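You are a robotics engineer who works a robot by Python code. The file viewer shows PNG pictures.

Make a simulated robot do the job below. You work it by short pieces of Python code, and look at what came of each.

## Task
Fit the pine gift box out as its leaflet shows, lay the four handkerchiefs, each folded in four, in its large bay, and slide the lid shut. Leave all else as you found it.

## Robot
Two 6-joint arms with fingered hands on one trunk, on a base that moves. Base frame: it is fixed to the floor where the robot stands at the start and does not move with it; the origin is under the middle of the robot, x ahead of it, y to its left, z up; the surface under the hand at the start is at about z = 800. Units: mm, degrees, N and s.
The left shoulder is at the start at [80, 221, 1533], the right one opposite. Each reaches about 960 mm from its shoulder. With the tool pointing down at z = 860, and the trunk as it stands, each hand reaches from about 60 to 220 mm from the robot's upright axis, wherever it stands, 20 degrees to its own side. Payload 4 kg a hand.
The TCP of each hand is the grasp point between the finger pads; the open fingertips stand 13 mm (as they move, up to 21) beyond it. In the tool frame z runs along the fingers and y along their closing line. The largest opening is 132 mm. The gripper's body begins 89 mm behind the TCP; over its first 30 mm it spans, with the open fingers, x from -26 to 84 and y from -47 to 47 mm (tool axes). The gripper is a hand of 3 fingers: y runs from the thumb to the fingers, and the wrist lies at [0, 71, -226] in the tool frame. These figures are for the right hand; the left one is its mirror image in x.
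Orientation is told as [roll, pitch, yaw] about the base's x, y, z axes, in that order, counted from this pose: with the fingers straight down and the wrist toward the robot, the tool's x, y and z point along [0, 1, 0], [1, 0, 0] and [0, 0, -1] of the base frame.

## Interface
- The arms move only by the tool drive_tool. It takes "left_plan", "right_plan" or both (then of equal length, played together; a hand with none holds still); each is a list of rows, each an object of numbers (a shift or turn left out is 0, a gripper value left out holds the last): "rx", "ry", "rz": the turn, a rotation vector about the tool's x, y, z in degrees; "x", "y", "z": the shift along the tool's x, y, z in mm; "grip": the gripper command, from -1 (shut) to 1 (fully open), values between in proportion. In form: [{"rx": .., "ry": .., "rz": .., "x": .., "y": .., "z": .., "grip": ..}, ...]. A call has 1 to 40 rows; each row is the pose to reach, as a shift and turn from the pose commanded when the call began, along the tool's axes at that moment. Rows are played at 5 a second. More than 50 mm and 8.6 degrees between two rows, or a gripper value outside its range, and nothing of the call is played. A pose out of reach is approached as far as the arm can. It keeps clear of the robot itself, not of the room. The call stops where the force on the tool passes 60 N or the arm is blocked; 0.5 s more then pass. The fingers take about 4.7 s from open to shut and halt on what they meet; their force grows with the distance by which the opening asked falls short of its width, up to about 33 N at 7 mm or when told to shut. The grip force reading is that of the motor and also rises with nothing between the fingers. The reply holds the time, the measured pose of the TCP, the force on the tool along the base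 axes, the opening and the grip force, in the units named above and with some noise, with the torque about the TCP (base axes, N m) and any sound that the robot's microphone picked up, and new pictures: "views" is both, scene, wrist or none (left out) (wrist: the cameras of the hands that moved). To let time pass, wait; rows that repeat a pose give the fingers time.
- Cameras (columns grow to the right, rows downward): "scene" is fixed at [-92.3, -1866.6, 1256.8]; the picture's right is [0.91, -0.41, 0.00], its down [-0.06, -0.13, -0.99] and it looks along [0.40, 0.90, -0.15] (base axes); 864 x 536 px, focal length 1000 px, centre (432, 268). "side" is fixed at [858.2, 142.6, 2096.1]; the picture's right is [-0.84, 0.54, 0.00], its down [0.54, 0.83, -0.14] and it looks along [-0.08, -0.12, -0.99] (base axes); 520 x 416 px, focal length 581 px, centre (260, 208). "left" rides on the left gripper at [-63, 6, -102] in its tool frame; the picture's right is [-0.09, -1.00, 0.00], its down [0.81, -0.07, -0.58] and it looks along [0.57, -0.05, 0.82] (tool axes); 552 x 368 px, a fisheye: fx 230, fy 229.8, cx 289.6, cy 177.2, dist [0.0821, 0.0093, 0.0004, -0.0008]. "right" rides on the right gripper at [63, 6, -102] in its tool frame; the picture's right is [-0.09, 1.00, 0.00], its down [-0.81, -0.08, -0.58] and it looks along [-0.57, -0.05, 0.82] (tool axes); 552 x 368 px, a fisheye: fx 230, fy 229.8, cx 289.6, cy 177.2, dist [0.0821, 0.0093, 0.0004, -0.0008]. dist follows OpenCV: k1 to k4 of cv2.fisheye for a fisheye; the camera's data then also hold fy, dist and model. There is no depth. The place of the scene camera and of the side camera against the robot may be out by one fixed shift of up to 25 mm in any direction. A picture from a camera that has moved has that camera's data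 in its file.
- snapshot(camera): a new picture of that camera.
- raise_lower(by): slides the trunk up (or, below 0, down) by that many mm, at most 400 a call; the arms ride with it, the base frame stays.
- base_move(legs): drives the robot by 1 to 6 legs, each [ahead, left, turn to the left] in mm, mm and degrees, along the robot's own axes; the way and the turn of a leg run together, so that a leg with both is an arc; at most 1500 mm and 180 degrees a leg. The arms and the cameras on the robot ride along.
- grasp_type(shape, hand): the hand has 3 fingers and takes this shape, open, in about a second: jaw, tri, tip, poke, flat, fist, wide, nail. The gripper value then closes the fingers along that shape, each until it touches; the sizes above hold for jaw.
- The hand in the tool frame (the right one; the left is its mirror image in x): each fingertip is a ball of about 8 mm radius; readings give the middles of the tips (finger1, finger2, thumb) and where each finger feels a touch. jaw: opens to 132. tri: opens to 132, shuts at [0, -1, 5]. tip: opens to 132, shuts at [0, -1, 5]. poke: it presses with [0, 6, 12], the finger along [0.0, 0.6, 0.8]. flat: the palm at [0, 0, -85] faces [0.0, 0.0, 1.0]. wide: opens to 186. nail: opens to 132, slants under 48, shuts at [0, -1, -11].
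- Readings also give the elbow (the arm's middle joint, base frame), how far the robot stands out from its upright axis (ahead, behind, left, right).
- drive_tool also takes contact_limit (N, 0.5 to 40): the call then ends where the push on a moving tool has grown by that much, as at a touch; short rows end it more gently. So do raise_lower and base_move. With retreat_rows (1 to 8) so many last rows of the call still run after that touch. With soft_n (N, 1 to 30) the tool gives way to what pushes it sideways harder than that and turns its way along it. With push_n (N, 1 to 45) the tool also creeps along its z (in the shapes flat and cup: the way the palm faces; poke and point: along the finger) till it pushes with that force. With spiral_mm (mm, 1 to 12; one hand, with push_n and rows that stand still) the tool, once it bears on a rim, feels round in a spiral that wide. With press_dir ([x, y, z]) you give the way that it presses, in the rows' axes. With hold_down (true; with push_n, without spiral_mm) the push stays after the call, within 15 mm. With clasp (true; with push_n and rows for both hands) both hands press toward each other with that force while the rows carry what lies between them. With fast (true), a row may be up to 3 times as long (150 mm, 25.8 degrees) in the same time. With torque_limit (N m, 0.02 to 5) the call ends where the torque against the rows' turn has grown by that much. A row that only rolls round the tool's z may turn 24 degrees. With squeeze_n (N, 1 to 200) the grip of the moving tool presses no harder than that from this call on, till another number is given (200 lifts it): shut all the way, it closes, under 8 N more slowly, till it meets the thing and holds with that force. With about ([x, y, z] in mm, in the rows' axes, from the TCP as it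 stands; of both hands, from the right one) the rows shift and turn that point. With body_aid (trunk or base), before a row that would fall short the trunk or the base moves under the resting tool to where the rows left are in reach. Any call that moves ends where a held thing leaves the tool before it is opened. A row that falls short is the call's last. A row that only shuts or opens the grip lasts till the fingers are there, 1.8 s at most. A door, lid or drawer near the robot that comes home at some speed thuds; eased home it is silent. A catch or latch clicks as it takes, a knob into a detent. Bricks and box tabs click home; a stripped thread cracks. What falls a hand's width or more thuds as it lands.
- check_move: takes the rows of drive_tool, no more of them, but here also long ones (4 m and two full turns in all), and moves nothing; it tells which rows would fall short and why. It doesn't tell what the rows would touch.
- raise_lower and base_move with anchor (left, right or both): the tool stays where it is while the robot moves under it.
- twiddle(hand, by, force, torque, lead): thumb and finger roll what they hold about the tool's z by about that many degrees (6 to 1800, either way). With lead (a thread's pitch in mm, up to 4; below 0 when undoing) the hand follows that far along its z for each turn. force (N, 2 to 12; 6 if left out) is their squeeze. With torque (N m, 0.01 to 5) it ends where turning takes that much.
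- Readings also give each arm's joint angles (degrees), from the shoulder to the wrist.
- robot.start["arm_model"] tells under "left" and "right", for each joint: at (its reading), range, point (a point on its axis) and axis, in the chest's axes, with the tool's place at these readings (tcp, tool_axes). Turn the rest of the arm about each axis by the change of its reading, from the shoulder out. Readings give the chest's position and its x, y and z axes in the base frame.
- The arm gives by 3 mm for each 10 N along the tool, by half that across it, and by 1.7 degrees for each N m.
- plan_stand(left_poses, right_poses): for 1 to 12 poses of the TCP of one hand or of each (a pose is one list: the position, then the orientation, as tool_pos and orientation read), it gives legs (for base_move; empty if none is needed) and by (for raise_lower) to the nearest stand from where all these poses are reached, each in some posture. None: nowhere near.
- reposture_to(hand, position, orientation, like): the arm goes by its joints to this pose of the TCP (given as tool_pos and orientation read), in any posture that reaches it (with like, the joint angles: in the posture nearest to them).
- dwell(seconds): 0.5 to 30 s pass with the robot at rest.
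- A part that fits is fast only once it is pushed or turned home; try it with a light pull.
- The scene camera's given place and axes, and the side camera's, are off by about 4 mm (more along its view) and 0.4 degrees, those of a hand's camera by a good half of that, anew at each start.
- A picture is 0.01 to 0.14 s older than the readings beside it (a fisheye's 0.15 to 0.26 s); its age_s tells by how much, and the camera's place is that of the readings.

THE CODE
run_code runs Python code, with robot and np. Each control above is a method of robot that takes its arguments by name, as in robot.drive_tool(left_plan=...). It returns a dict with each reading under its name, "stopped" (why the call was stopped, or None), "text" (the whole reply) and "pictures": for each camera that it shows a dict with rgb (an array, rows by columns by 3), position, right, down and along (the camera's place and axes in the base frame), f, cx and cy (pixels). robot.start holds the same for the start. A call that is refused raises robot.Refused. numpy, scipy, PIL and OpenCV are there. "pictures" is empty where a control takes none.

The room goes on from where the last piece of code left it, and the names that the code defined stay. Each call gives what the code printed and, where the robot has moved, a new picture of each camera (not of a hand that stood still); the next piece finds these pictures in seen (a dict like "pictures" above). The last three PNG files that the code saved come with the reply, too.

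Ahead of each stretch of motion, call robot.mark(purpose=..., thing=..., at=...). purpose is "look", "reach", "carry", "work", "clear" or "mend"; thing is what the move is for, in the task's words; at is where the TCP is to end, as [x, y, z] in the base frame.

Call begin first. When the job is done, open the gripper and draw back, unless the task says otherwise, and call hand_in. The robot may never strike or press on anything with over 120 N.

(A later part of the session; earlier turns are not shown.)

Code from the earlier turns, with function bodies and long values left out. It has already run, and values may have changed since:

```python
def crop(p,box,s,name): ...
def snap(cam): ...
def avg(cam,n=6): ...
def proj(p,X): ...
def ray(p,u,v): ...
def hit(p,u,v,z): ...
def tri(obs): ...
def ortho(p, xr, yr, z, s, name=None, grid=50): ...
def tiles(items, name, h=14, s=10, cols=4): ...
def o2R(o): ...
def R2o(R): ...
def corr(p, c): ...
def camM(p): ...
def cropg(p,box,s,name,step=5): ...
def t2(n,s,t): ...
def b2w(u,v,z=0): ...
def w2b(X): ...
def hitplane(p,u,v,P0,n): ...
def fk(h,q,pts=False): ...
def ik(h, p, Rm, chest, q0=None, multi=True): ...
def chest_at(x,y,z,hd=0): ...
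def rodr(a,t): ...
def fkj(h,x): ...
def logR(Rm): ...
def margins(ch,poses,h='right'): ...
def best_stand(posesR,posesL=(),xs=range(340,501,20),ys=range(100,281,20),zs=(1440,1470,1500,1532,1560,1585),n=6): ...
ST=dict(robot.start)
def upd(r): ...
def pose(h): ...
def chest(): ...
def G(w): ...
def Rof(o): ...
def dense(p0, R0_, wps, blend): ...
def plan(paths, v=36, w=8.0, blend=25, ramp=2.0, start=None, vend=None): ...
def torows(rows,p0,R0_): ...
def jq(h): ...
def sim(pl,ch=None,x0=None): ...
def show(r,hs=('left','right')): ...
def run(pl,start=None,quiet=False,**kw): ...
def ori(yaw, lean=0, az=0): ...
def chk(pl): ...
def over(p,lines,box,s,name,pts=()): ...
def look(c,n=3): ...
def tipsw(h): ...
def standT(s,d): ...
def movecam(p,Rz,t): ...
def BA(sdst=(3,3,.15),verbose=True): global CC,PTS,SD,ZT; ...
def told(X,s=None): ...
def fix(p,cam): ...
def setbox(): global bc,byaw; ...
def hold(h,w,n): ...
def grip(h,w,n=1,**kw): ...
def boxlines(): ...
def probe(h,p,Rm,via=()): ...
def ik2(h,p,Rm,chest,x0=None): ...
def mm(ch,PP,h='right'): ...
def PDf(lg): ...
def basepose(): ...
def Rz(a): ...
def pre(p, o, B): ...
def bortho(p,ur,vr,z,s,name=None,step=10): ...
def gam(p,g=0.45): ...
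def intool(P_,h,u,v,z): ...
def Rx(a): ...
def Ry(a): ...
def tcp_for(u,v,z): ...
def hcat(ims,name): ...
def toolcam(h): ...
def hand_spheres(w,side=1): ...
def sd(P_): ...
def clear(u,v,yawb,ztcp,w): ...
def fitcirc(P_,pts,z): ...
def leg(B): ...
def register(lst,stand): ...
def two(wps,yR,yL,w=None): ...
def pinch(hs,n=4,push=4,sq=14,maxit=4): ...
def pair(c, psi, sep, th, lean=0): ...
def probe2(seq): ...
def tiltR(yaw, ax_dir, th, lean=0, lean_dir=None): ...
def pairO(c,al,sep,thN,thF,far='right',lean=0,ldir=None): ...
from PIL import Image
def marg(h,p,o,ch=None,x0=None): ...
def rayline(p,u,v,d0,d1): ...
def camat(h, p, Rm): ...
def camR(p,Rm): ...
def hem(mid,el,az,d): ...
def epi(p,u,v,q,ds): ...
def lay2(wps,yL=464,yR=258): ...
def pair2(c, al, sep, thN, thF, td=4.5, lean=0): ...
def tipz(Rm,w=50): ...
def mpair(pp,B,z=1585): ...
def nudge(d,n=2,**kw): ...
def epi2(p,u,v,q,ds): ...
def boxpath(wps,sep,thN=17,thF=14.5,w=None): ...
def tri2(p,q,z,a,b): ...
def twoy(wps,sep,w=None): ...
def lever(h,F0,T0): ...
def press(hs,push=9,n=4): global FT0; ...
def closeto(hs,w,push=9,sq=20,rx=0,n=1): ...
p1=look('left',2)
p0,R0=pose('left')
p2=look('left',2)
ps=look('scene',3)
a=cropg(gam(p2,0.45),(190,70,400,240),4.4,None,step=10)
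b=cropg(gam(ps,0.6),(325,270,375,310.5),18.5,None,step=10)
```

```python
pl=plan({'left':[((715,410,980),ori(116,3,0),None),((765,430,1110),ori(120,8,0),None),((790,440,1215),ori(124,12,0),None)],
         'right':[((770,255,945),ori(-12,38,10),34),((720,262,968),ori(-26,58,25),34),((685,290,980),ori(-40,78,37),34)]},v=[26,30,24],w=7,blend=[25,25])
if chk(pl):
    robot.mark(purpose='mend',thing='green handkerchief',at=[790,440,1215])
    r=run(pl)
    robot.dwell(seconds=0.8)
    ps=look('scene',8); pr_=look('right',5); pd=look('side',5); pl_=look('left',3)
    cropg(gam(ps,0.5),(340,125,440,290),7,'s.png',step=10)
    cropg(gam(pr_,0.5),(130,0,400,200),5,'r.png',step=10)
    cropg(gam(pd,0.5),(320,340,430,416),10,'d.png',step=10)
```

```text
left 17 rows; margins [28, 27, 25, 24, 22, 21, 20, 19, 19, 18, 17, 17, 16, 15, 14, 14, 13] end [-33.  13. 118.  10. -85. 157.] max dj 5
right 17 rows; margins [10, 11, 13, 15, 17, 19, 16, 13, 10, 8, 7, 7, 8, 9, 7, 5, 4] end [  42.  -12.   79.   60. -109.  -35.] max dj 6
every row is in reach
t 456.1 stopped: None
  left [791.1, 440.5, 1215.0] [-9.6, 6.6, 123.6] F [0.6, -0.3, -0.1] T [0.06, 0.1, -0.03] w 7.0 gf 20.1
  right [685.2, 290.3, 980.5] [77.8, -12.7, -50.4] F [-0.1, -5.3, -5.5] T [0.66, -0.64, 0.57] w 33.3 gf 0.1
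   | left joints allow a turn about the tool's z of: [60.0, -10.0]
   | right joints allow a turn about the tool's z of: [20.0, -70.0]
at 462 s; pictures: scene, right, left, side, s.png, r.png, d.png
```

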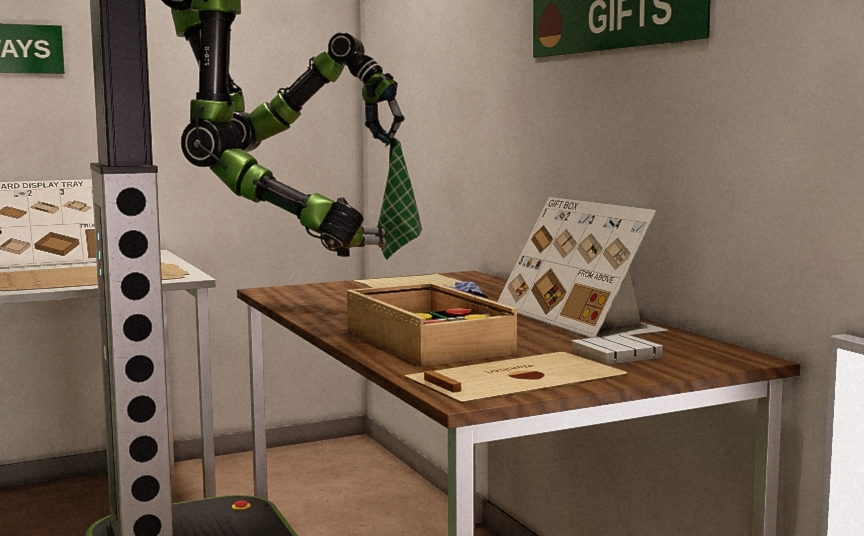

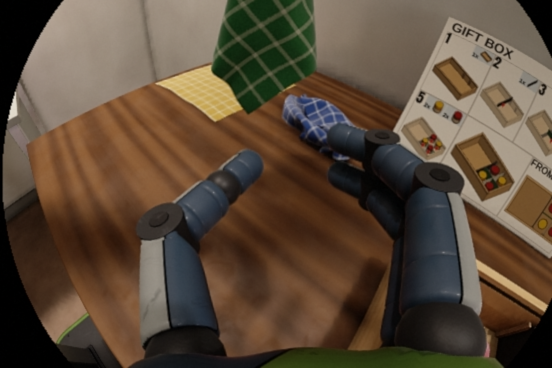

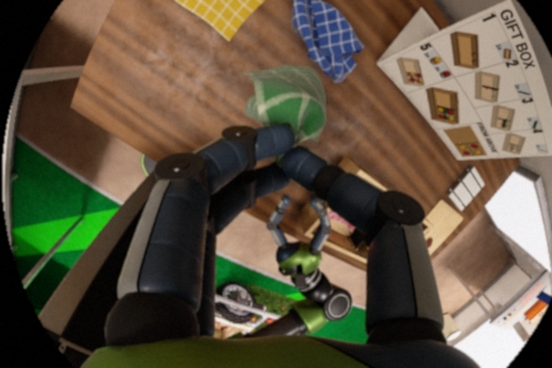

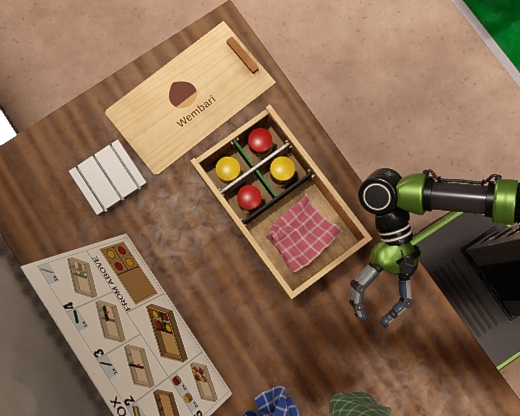

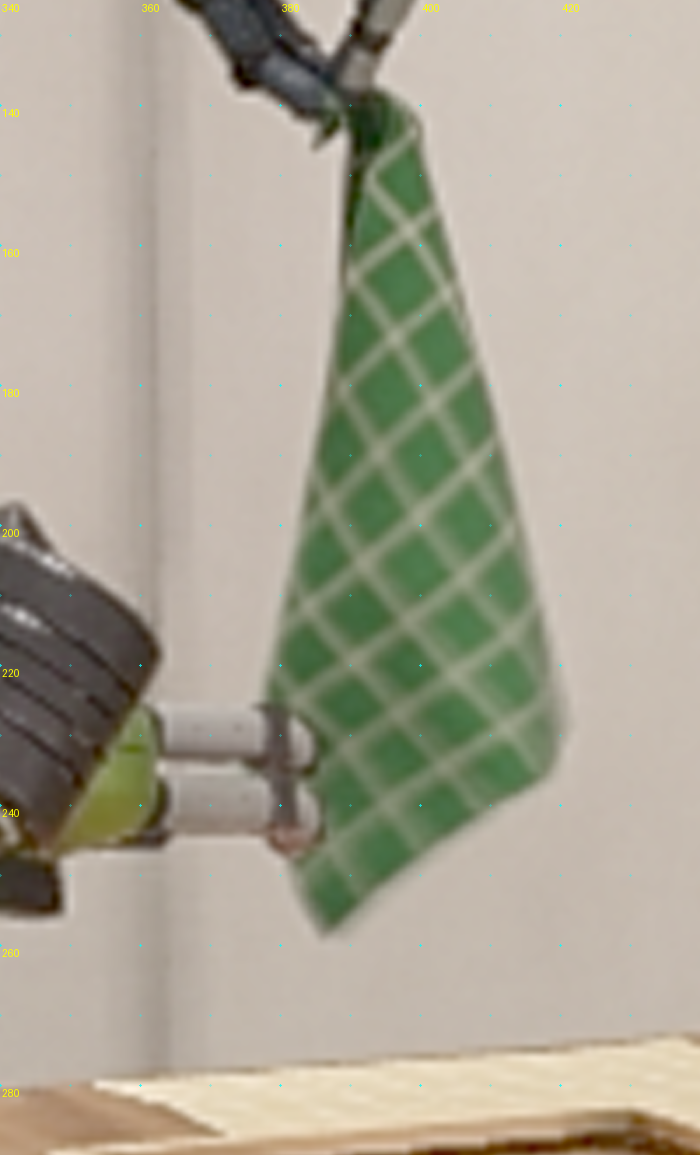

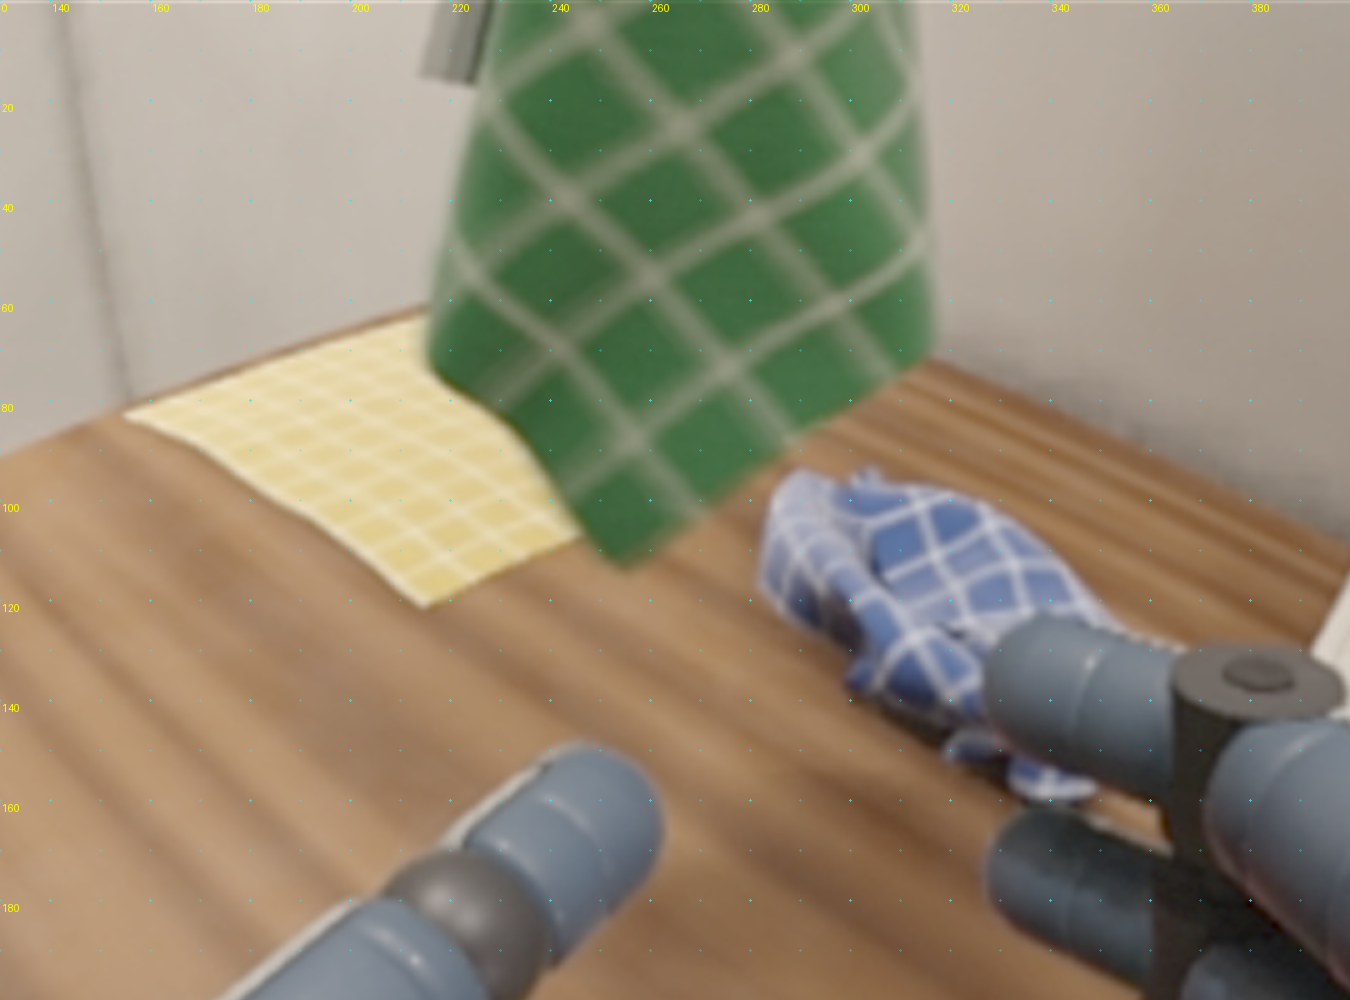

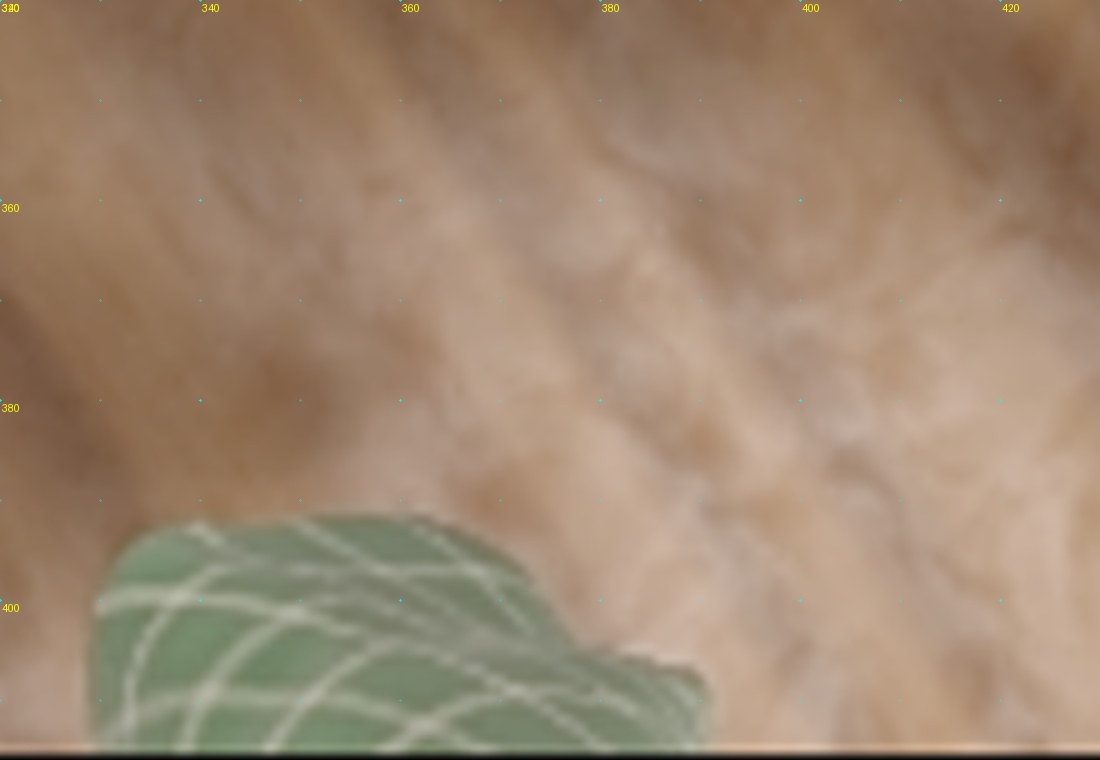

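```python
for P in [(780,440,1160),(780,380,1160),(760,340,1160),(780,380,1200)]:
    print(P,[[marg('left',P,ori(yaw,ln,az)) for ln,az in ((0,0),(15,-40),(30,-40))] for yaw in (10,25,40,55)])
pl_=look('left',6); ps=look('scene',6)
cropg(gam(pl_,0.5),(225,50,345,160),9,'l.png',step=10)
```

```text
(780, 440, 1160) [[-27, -20, -10], [-20, -13, -2], [-12, -4, 6], [-4, 5, 16]]
(780, 380, 1160) [[-21, -15, -5], [-14, -7, 3], [-6, 1, 12], [2, 10, 21]]
(760, 340, 1160) [[-18, -12, -2], [-11, -4, 6], [-3, 5, 15], [5, 13, 25]]
(780, 380, 1200) [[-25, -19, -10], [-18, -12, -2], [-10, -3, 7], [-2, 6, 17]]
at 462 s; pictures: l.png
```

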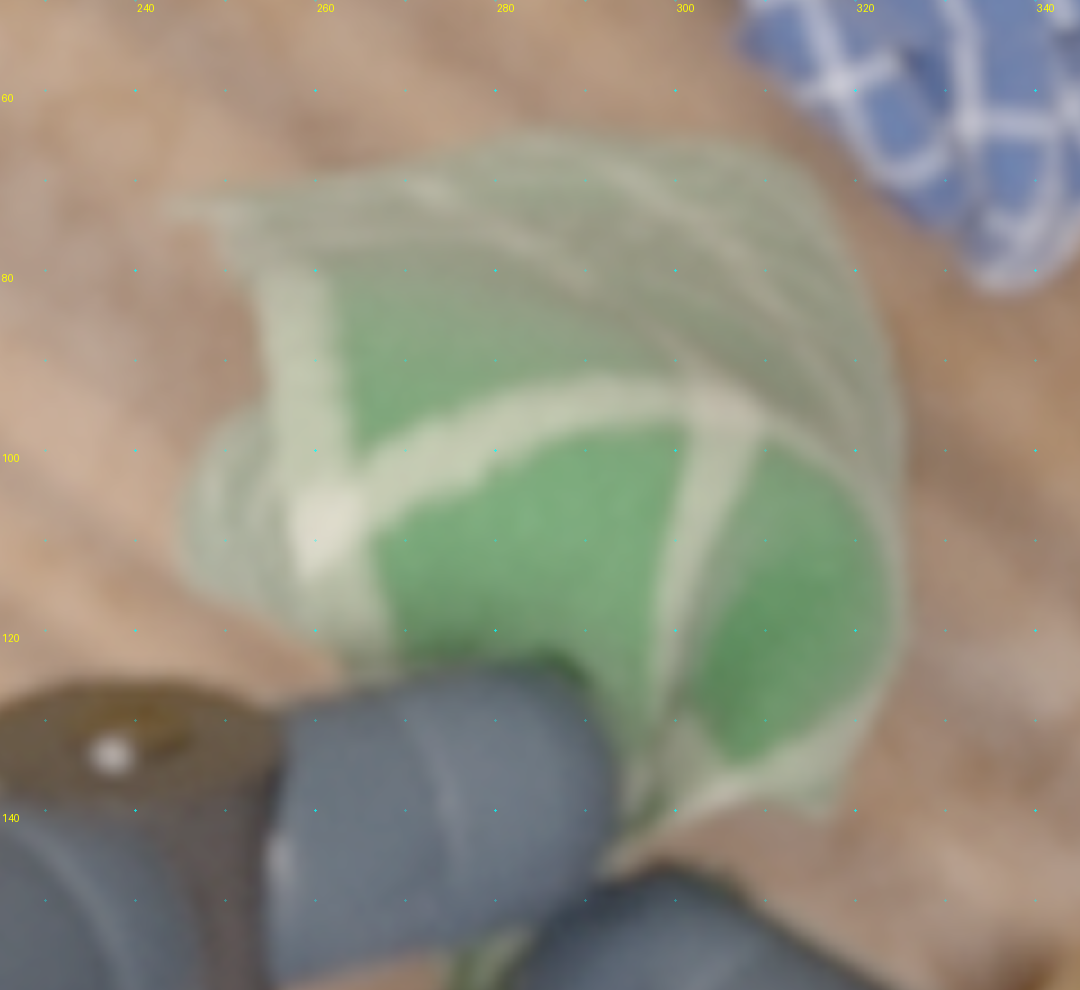

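```python
x0R=np.array([0,10,70,40,-90,80.])
for P in [(810,340,950),(780,300,930),(800,400,950)]:
    print(P)
    for A in (0,15,30,45,60):
        print('  A',A,[marg('right',P,ori(A-90,ln,A+180),x0=x0R) for ln in (0,15,30)],[marg('right',P,ori(A-115,ln,A+155),x0=x0R) for ln in (0,15,30)])
for P in [(760,380,1150),(740,340,1140),(720,330,1140)]:
    print(P,[[marg('left',P,ori(yaw,ln,yaw-80)) for ln in (20,30,45)] for yaw in (10,20,30,40)])
w=ray(pl_,243,72); o=np.asarray(pl_['position'])
for z in (1020,990,960): print(hit(pl_,243,72,z).round(), hit(pl_,262,72,z).round(), hit(pl_,245,105,z).round())
```

```text
(810, 340, 950)
  A 0 [24, 17, 17] [37, 30, 24]
  A 15 [15, 10, -99] [30, 22, 19]
  A 30 [8, 4, -99] [21, 14, 16]
  A 45 [1, 0, -99] [13, 8, -99]
  A 60 [-4, -4, -99] [5, 3, -99]
(780, 300, 930)
  A 0 [22, 15, 13] [30, 27, 22]
  A 15 [14, 8, 10] [28, 19, 16]
  A 30 [6, 3, 8] [19, 12, 12]
  A 45 [0, -2, 4] [11, 6, 9]
  A 60 [-4, -5, -1] [4, 1, 7]
(800, 400, 950)
  A 0 [28, 21, 19] [36, 34, 28]
  A 15 [20, 14, 12] [35, 26, 22]
  A 30 [12, 8, -99] [25, 18, 18]
  A 45 [5, 2, -99] [17, 11, -99]
  A 60 [-1, -2, -99] [9, 6, -99]
(760, 380, 1150) [[-13, -7, 1], [-7, -1, 9], [-1, 6, 18], [5, 13, 26]]
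(740, 340, 1140) [[-8, -2, 7], [-2, 4, 15], [4, 11, 23], [10, 18, 32]]
(720, 330, 1140) [[-7, -1, 8], [-1, 5, 17], [5, 12, 25], [11, 19, 33]]
[ 805.  495. 1020.] [ 819.  476. 1020.] [ 773.  468. 1020.]
[804. 497. 990.] [820. 476. 990.] [768. 467. 990.]
[803. 498. 960.] [820. 475. 960.] [764. 466. 960.]
at 462 s; pictures: none, as the robot has not moved
```

```python
pl=plan({'left':[((785,445,1200),ori(95,18,-10),None),((760,435,1175),ori(62,27,-30),None),((735,420,1160),ori(30,36,-48),None)],
         'right':[((775,255,990),ori(-55,40,25),34),((860,310,975),ori(-78,6,60),34),((850,420,958),ori(-78,18,192),34)]},v=[28,28,20],w=7.5,blend=[30,30])
if chk(pl):
    robot.mark(purpose='mend',thing='green handkerchief',at=[790,400,950])
    r=run(pl)
    robot.dwell(seconds=1.5)
    ps=look('scene',8); pr_=look('right',5); pd=look('side',4); pl_=look('left',4)
    cropg(gam(ps,0.5),(335,145,445,300),7,'s.png',step=10)
    a=cropg(gam(pr_,0.45),(170,30,420,300),3.6,None,step=10); b=cropg(gam(pl_,0.5),(200,40,400,256),4.5,None,step=10); hcat([a,b],'w.png')
```

```text
left 19 rows; margins [15, 19, 24, 27, 26, 25, 24, 23, 22, 21, 20, 18, 16, 14, 13, 11, 9, 7, 7] end [ -25.    4.  116.   48. -106.   63.] max dj 6
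right 19 rows; margins [5, 7, 9, 10, 11, 12, 12, 12, 12, 13, 13, 14, 15, 15, 16, 17, 19, 21, 22] end [ -9.  39.  33.  39. -91.  87.] max dj 10
every row is in reach
t 466.8 stopped: None
  left [735.7, 420.6, 1159.3] [-35.7, -7.1, 32.2] F [1.7, -0.7, -2.6] T [-0.1, 0.16, -0.11] w 7.0 gf 20.0
  right [849.9, 420.7, 957.5] [-18.1, 0.1, -77.9] F [0.9, 1.8, 1.0] T [-0.29, 0.09, 0.13] w 33.3 gf 0.0
   | left joints allow a turn about the tool's z of: [10.0, -110.0]
   | right joints allow a turn about the tool's z of: [70.0, -10.0]
at 468 s; pictures: scene, right, left, side, s.png, w.png
```

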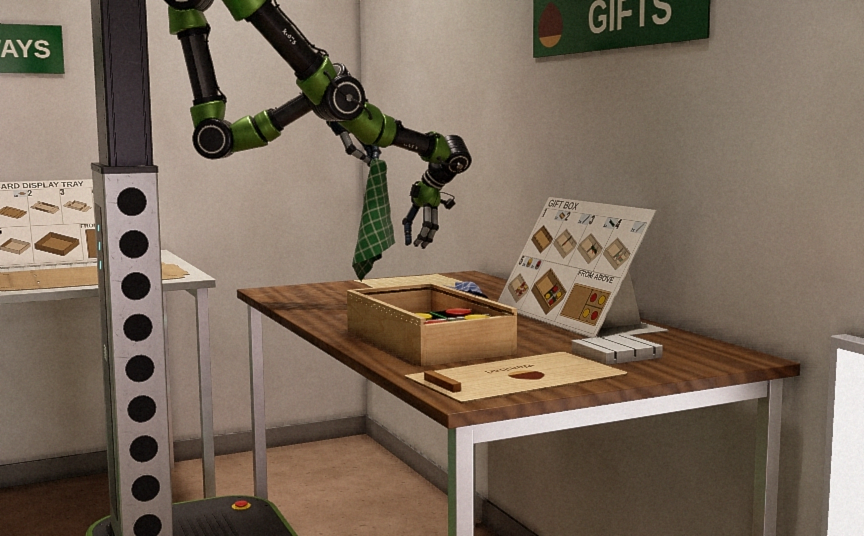

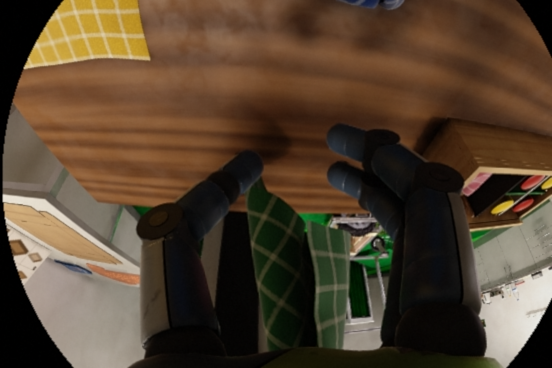

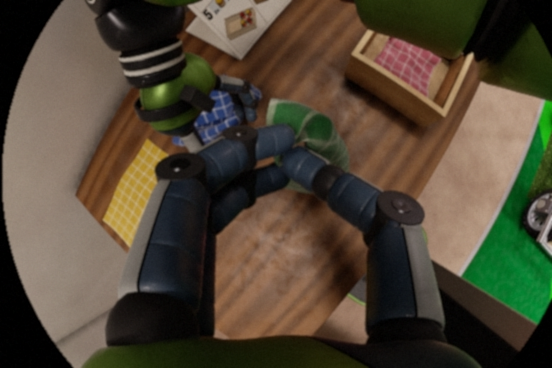

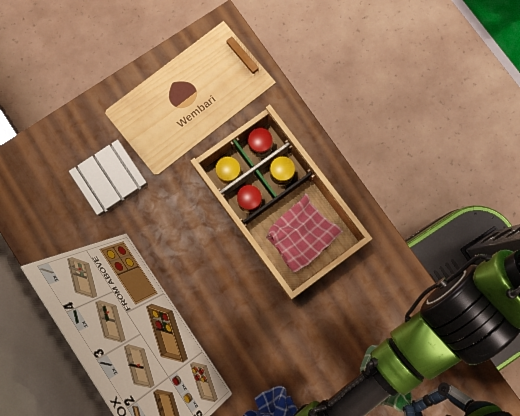

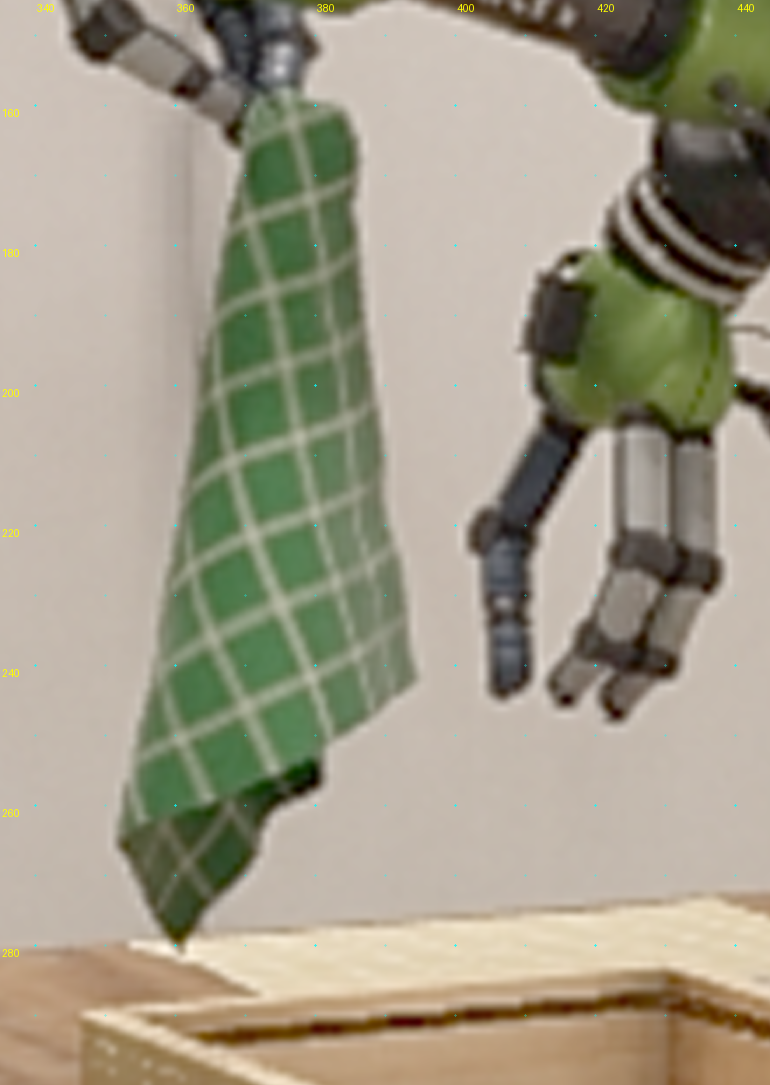

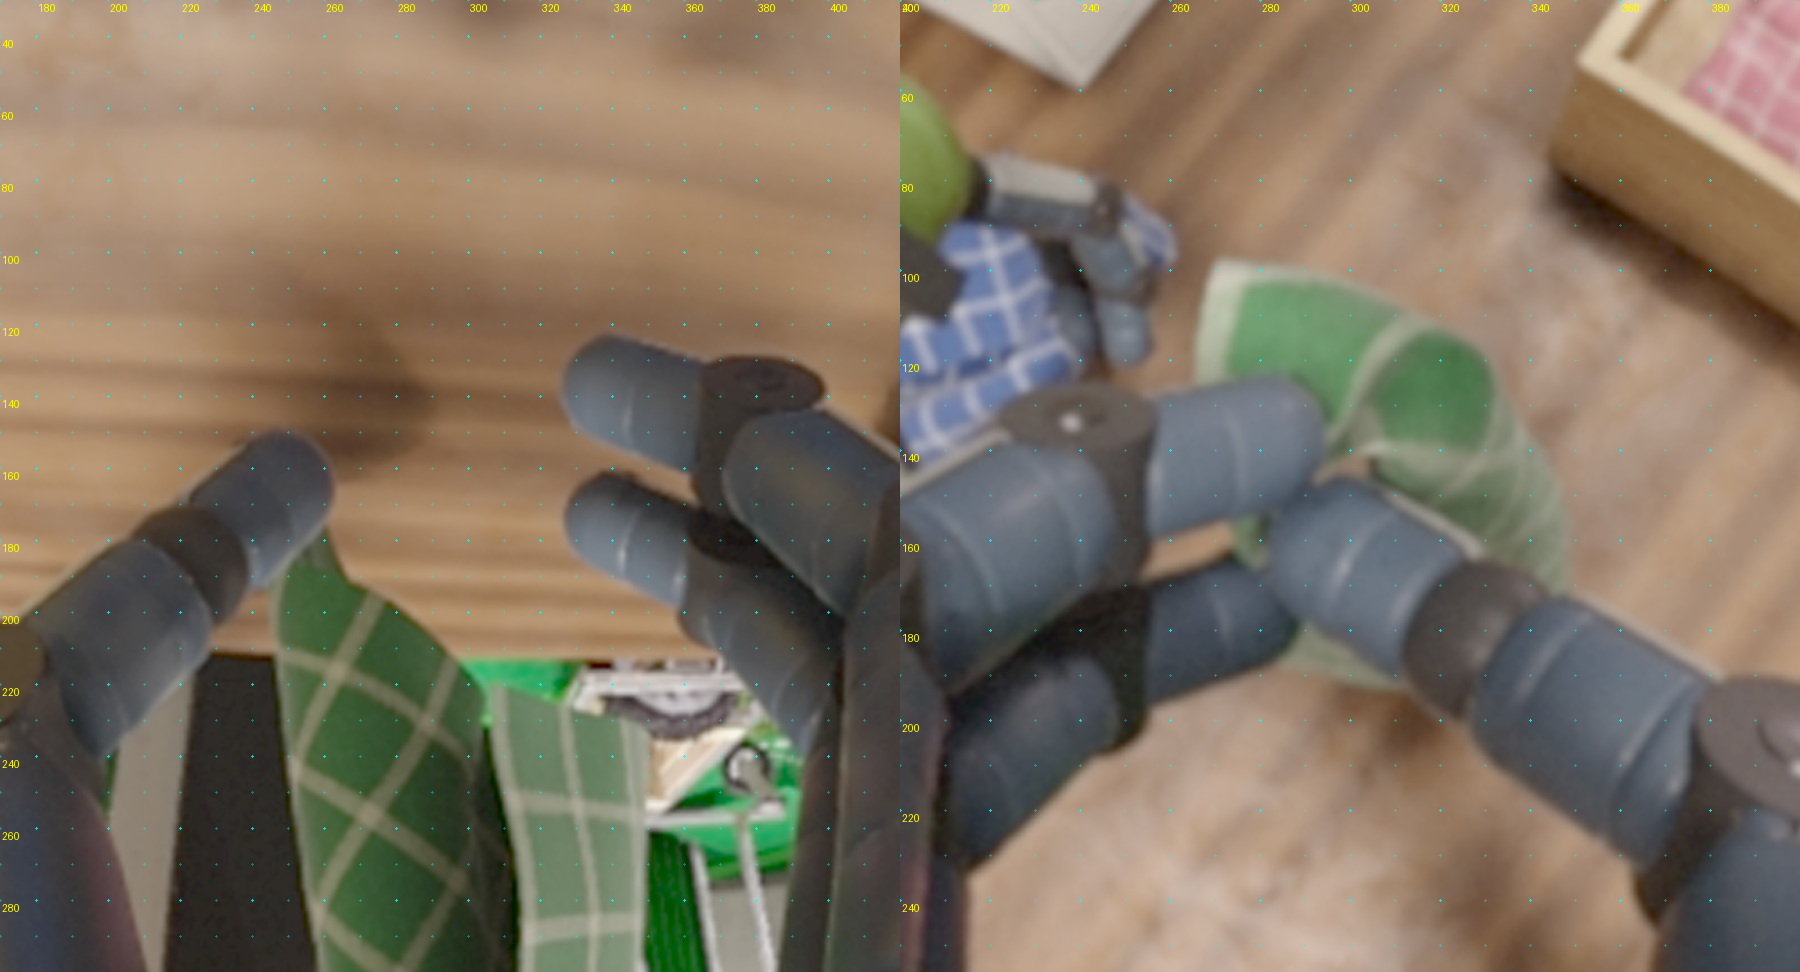

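```python
for a,b in [((394.5,242),(307,220)),((388.5,246),(327,224)),((382.5,250),(346,230)),((392.5,232),(311,249)),((386.5,236),(332,253)),((390.5,222),(315,287)),((379,256),(255,188))]:
    X,e=tri([(ps,*a),(pr_,*b)]); print(X.round(1),np.round(e,1).tolist())
```

```text
[791.9 402.7 959.7] [[-0.1, -0.2], [0.3, -0.7]]
[768.1 380.7 952.6] [[0.2, 0.2], [-0.3, 0.8]]
[742.4 353.9 947.1] [[0.3, 0.4], [-0.4, 1.1]]
[787.5 401.1 982.7] [[0.3, 0.7], [-0.7, 2.5]]
[762.2 377.6 977.1] [[0.2, 0.5], [-0.4, 1.5]]
[ 781.1  398.4 1008. ] [[0.2, 0.6], [-0.4, 2.2]]
[767.5 443.3 919.8] [[0.4, 0.5], [-0.6, 1.6]]
at 468 s; pictures: none, as the robot has not moved
```

```python
Rg=ori(-66,27,205)
pl=plan({'right':[((816,422,980),Rg,34),((779.5,393,979),Rg,32)]},v=[14,10],w=5,blend=[12])
if chk(pl):
    r=run(pl)
    p1=look('right',2); ps=look('scene',3)
    a=cropg(gam(p1,0.45),(200,70,400,270),4.5,None,step=10); b=cropg(gam(ps,0.5),(350,185,430,265),11.25,None,step=10); hcat([a,b],'w.png')
```

```text
right 10 rows; margins [20, 18, 14, 11, 8, 6, 4, 2, 2, 1] end [ -10.   29.   51.   35. -112.   90.] max dj 6
every row is in reach
t 470.7 stopped: None
  right [779.0, 392.4, 979.6] [-26.9, -0.5, -66.2] F [2.5, 2.7, 2.0] T [-0.37, 0.23, 0.2] w 31.7 gf 0.2
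   | right joints allow a turn about the tool's z of: [80.0, 0.0]
at 471 s; pictures: scene, right, side, w.png
```

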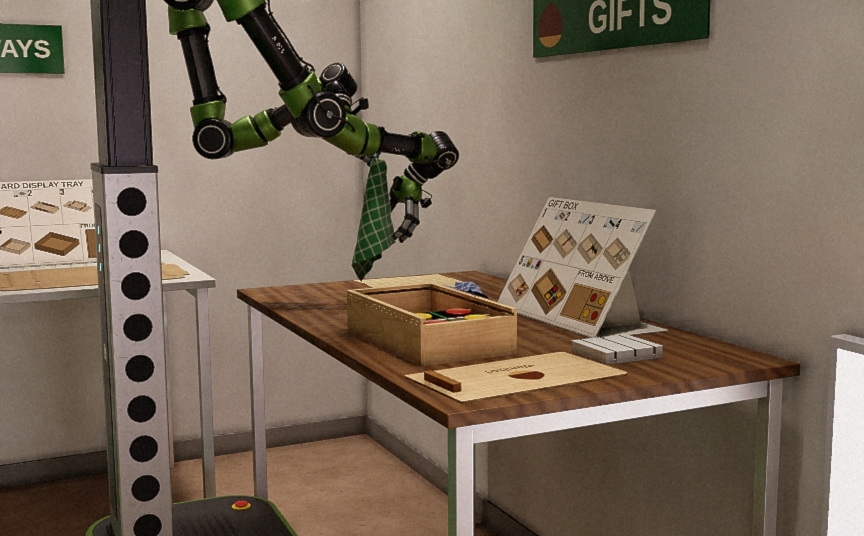

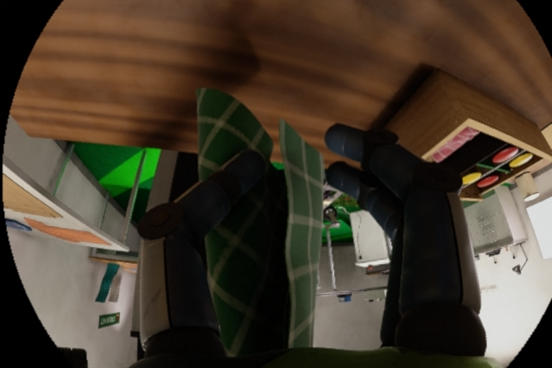

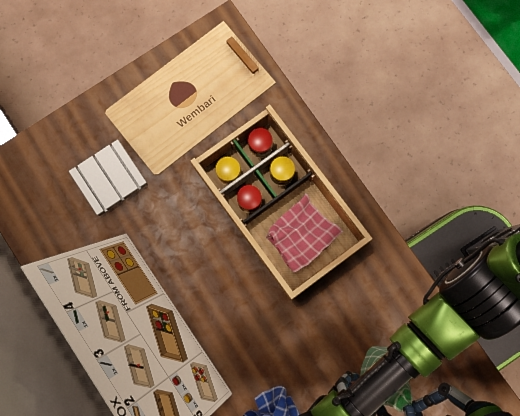

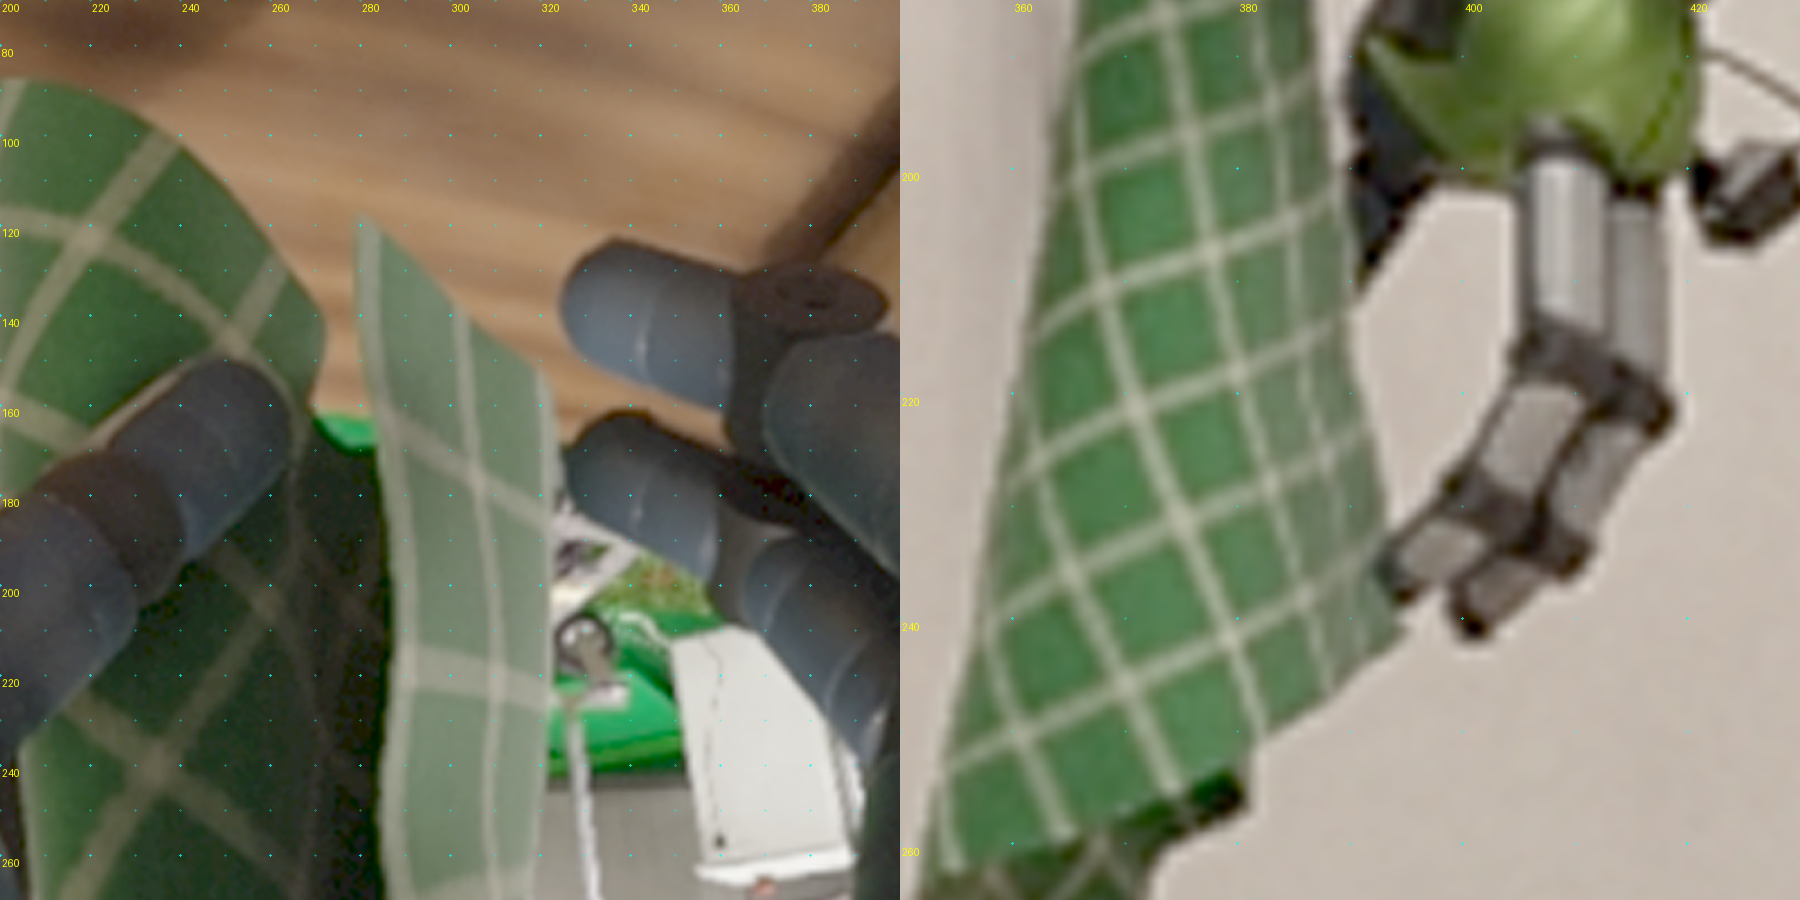

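```python
r=run(plan({'right':[((776,390,979),ori(-67,26,203),30)]},v=8,ramp=0.5),quiet=True)
r=upd(robot.drive_tool(right_plan=[{'grip':-1}]*2,squeeze_n=18)); show(r,['right']); print(ST['right_fingertips'])
pL,RL=pose('left'); pR,RR=pose('right'); print(np.linalg.norm(pL-pR))
W=[hem((745,395,1085),52,-58,188),hem((715,385,1085),22,-82,198),hem((680,385,1085),0,-90,208)]
OL=[ori(27,37,-42),ori(21,38,-25),ori(16,40,-12)]
OR=[ori(-95,20,185),ori(-125,10,200),ori(-150,10,250)]
pl=plan({'left':[(w_[0],o,None) for w_,o in zip(W,OL)],'right':[(w_[1],o,None) for w_,o in zip(W,OR)]},v=18,w=6,blend=[20,20])
print([round(np.linalg.norm(a[0]-b[0])) for a,b in zip(pl['left'],pl['right'])])
tp=np.array(ST['right_fingertips'])
if max(tp[0,1],tp[1,1])-tp[2,1]>8 and chk(pl):
    robot.mark(purpose='mend',thing='green handkerchief',at=W[-1][1].tolist())
    r=run(pl); print(ST['left_fingertips'],ST['right_fingertips'])
    ps=look('scene',6); pl_=look('left',3); pr_=look('right',3); pd=look('side',4)
    cropg(gam(ps,0.5),(300,160,440,320),7,'s.png',step=10)
    Image.fromarray(np.hstack([gam(pl_,0.55)['rgb'],gam(pr_,0.55)['rgb']]).astype('uint8')).resize((1822,607),Image.LANCZOS).save('w.png')
```

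```text
t 473.7 stopped: None
  right [775.9, 390.0, 978.8] [-26.3, 0.2, -66.7] F [2.7, 3.4, 1.5] T [-0.45, 0.3, 0.27] w 0.0 gf 18.3
   | left_mean force: [1.78, -0.55, -3.18]
   | right_mean force: [2.85, 3.31, 1.6]
   | right joints allow a turn about the tool's z of: [80.0, 0.0]
[[12.0, 5.3, 6.3], [-11.0, 5.1, 5.6], [-0.7, -6.1, 4.6]]
188.04757376791662
[187, 185, 184, 184, 184, 184, 183, 183, 185, 189, 193, 196, 198, 200, 203, 207, 208]
left 17 rows; margins [7, 6, 6, 6, 6, 6, 6, 6, 6, 7, 8, 9, 10, 11, 12, 13, 13] end [ -38.  -13.  124.   14. -100.   52.] max dj 3
right 17 rows; margins [1, 2, 3, 4, 6, 7, 9, 11, 13, 15, 18, 20, 23, 21, 18, 17, 16] end [ -1. -15. 129.  10. -83. 150.] max dj 6
every row is in reach
t 478.1 stopped: None
  left [679.9, 488.2, 1085.8] [-21.7, -34.8, 22.6] F [1.5, -7.0, -0.6] T [0.19, 0.17, 0.06] w 5.4 gf 19.9
  right [679.2, 282.0, 1085.5] [6.6, -7.4, -150.7] F [0.9, 6.1, 0.1] T [-0.13, 0.13, -0.05] w 0.0 gf 18.2
   | left joints allow a turn about the tool's z of: [30.0, -100.0]
   | right joints allow a turn about the tool's z of: [20.0, -50.0]
[[-12.1, 6.3, 4.3], [12.2, 2.8, 2.5], [-0.5, -4.4, 0.0]] [[12.0, 5.3, 6.3], [-11.0, 5.1, 5.6], [-0.7, -6.1, 4.6]]
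at 484 s; pictures: scene, right, left, side, s.png, w.png
```

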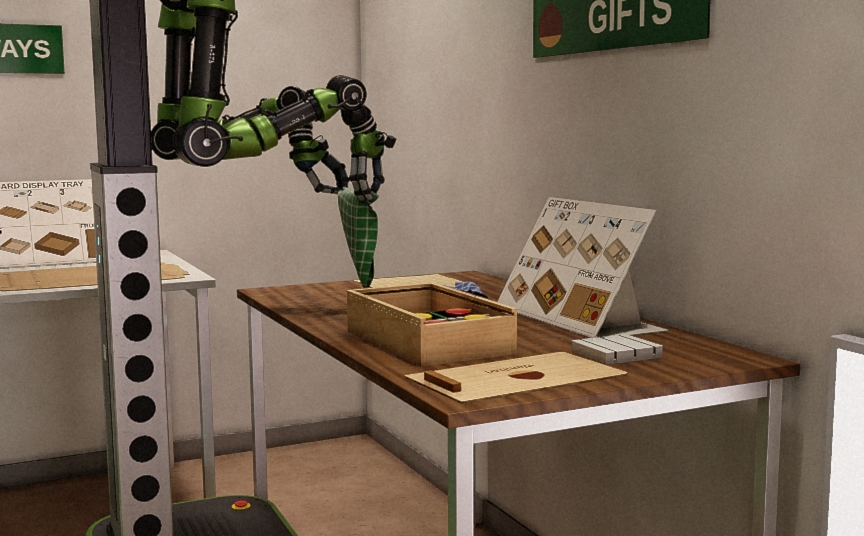

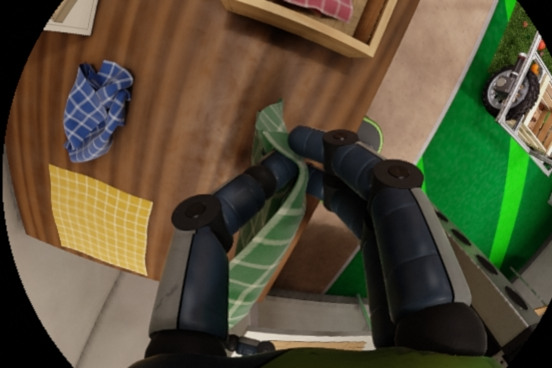

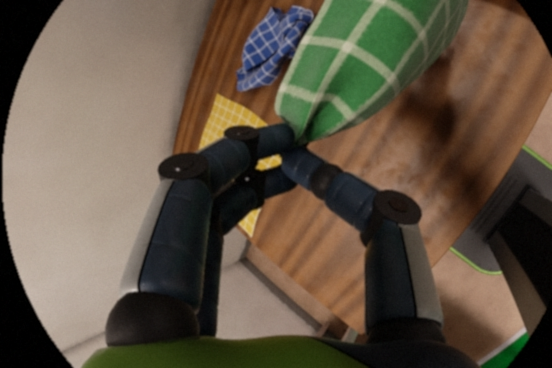

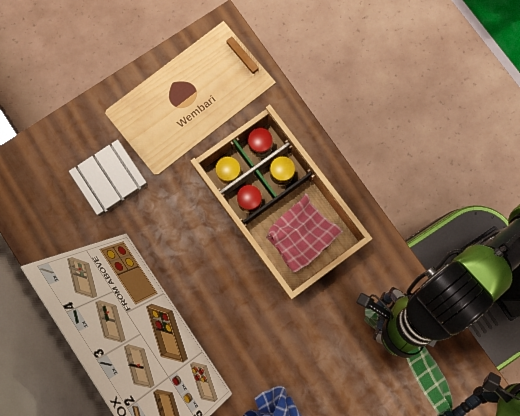

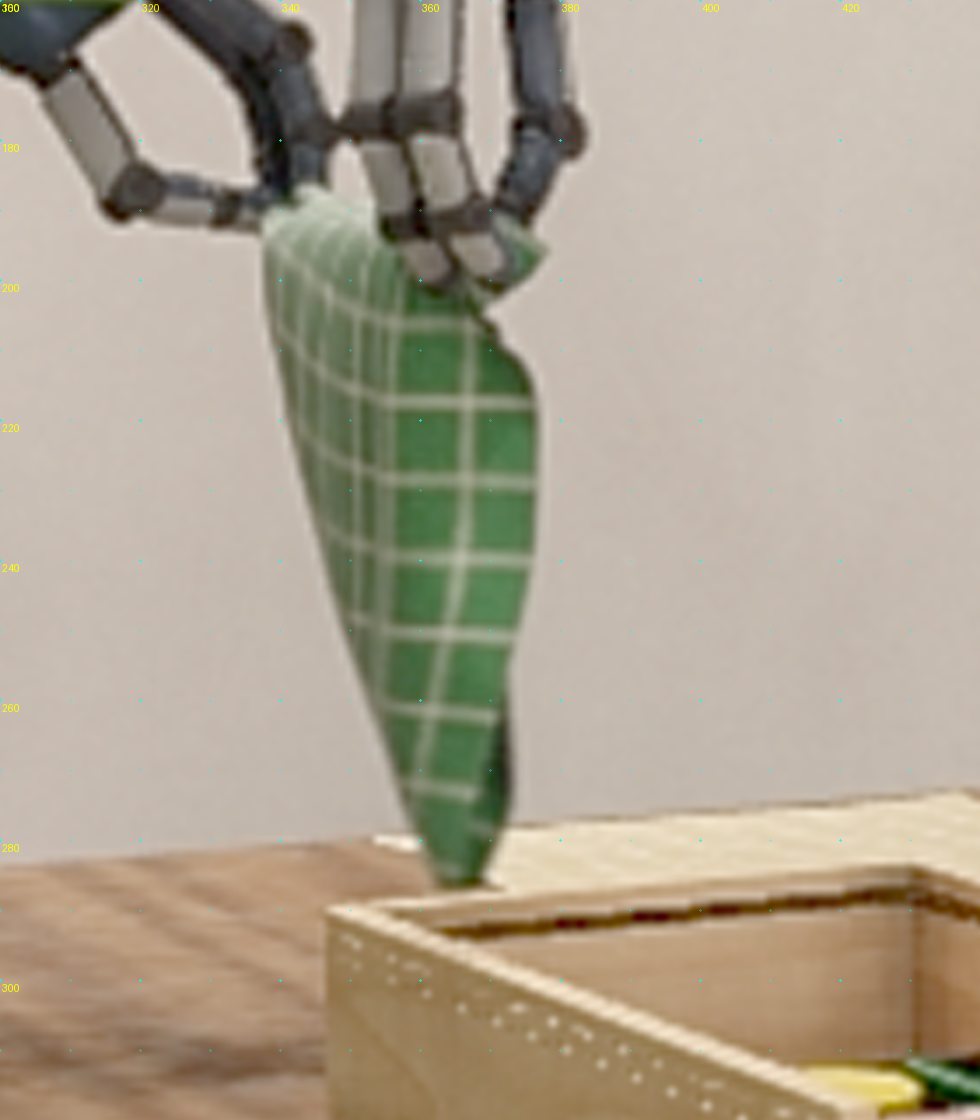

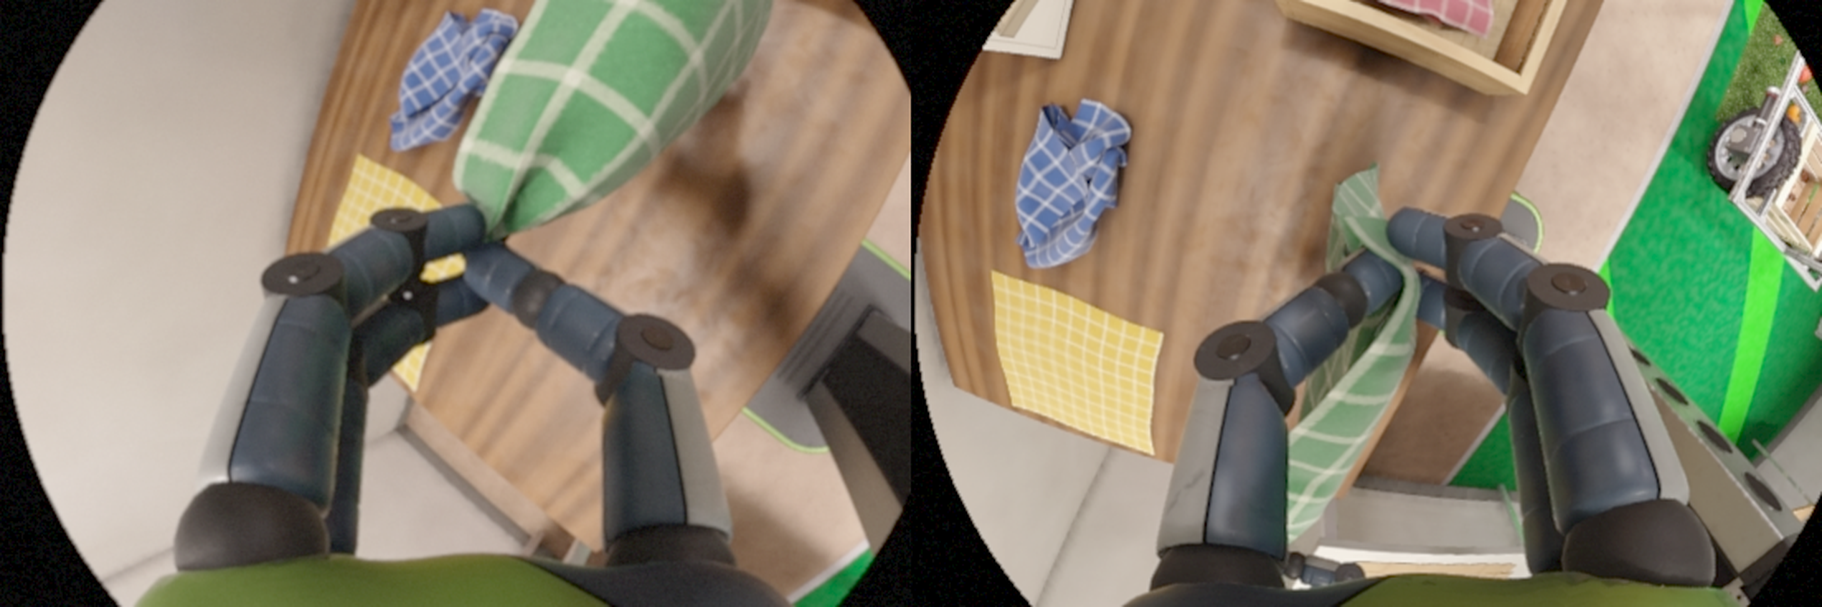

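```python
r=nudge({'left':(0,-5,0),'right':(0,5,0)},n=1); print(ST['left_fingertips'])
ps=look('scene',8); pl_=look('left',5); pr_=look('right',5); pd=look('side',6)
cropg(gam(ps,0.4),(325,180,390,295),10,'s.png',step=5)
a=cropg(gam(pr_,0.4),(205,85,335,340),3.8,None,step=10); b=cropg(gam(pl_,0.5),(250,0,490,170),4.2,None,step=10); hcat([a,b],'w.png')
cropg(gam(pd,0.5),(355,290,475,416),8,'d.png',step=10)
```

```text
t 487.5 stopped: None
  left [680.1, 484.2, 1084.9] [-21.5, -34.7, 22.7] F [1.2, -2.3, -1.1] T [0.21, 0.09, 0.08] w 1.9 gf 20.5
  right [679.6, 285.4, 1085.0] [6.7, -7.5, -150.6] F [0.3, 0.8, 0.9] T [-0.02, 0.06, -0.01] w 0.0 gf 18.5
   | left joints allow a turn about the tool's z of: [30.0, -100.0]
   | right joints allow a turn about the tool's z of: [10.0, -50.0]
[[-12.1, 6.3, 4.3], [12.0, 1.8, 3.0], [0.7, -4.0, 0.7]]
at 488 s; pictures: scene, right, left, side, s.png, w.png, d.png
```

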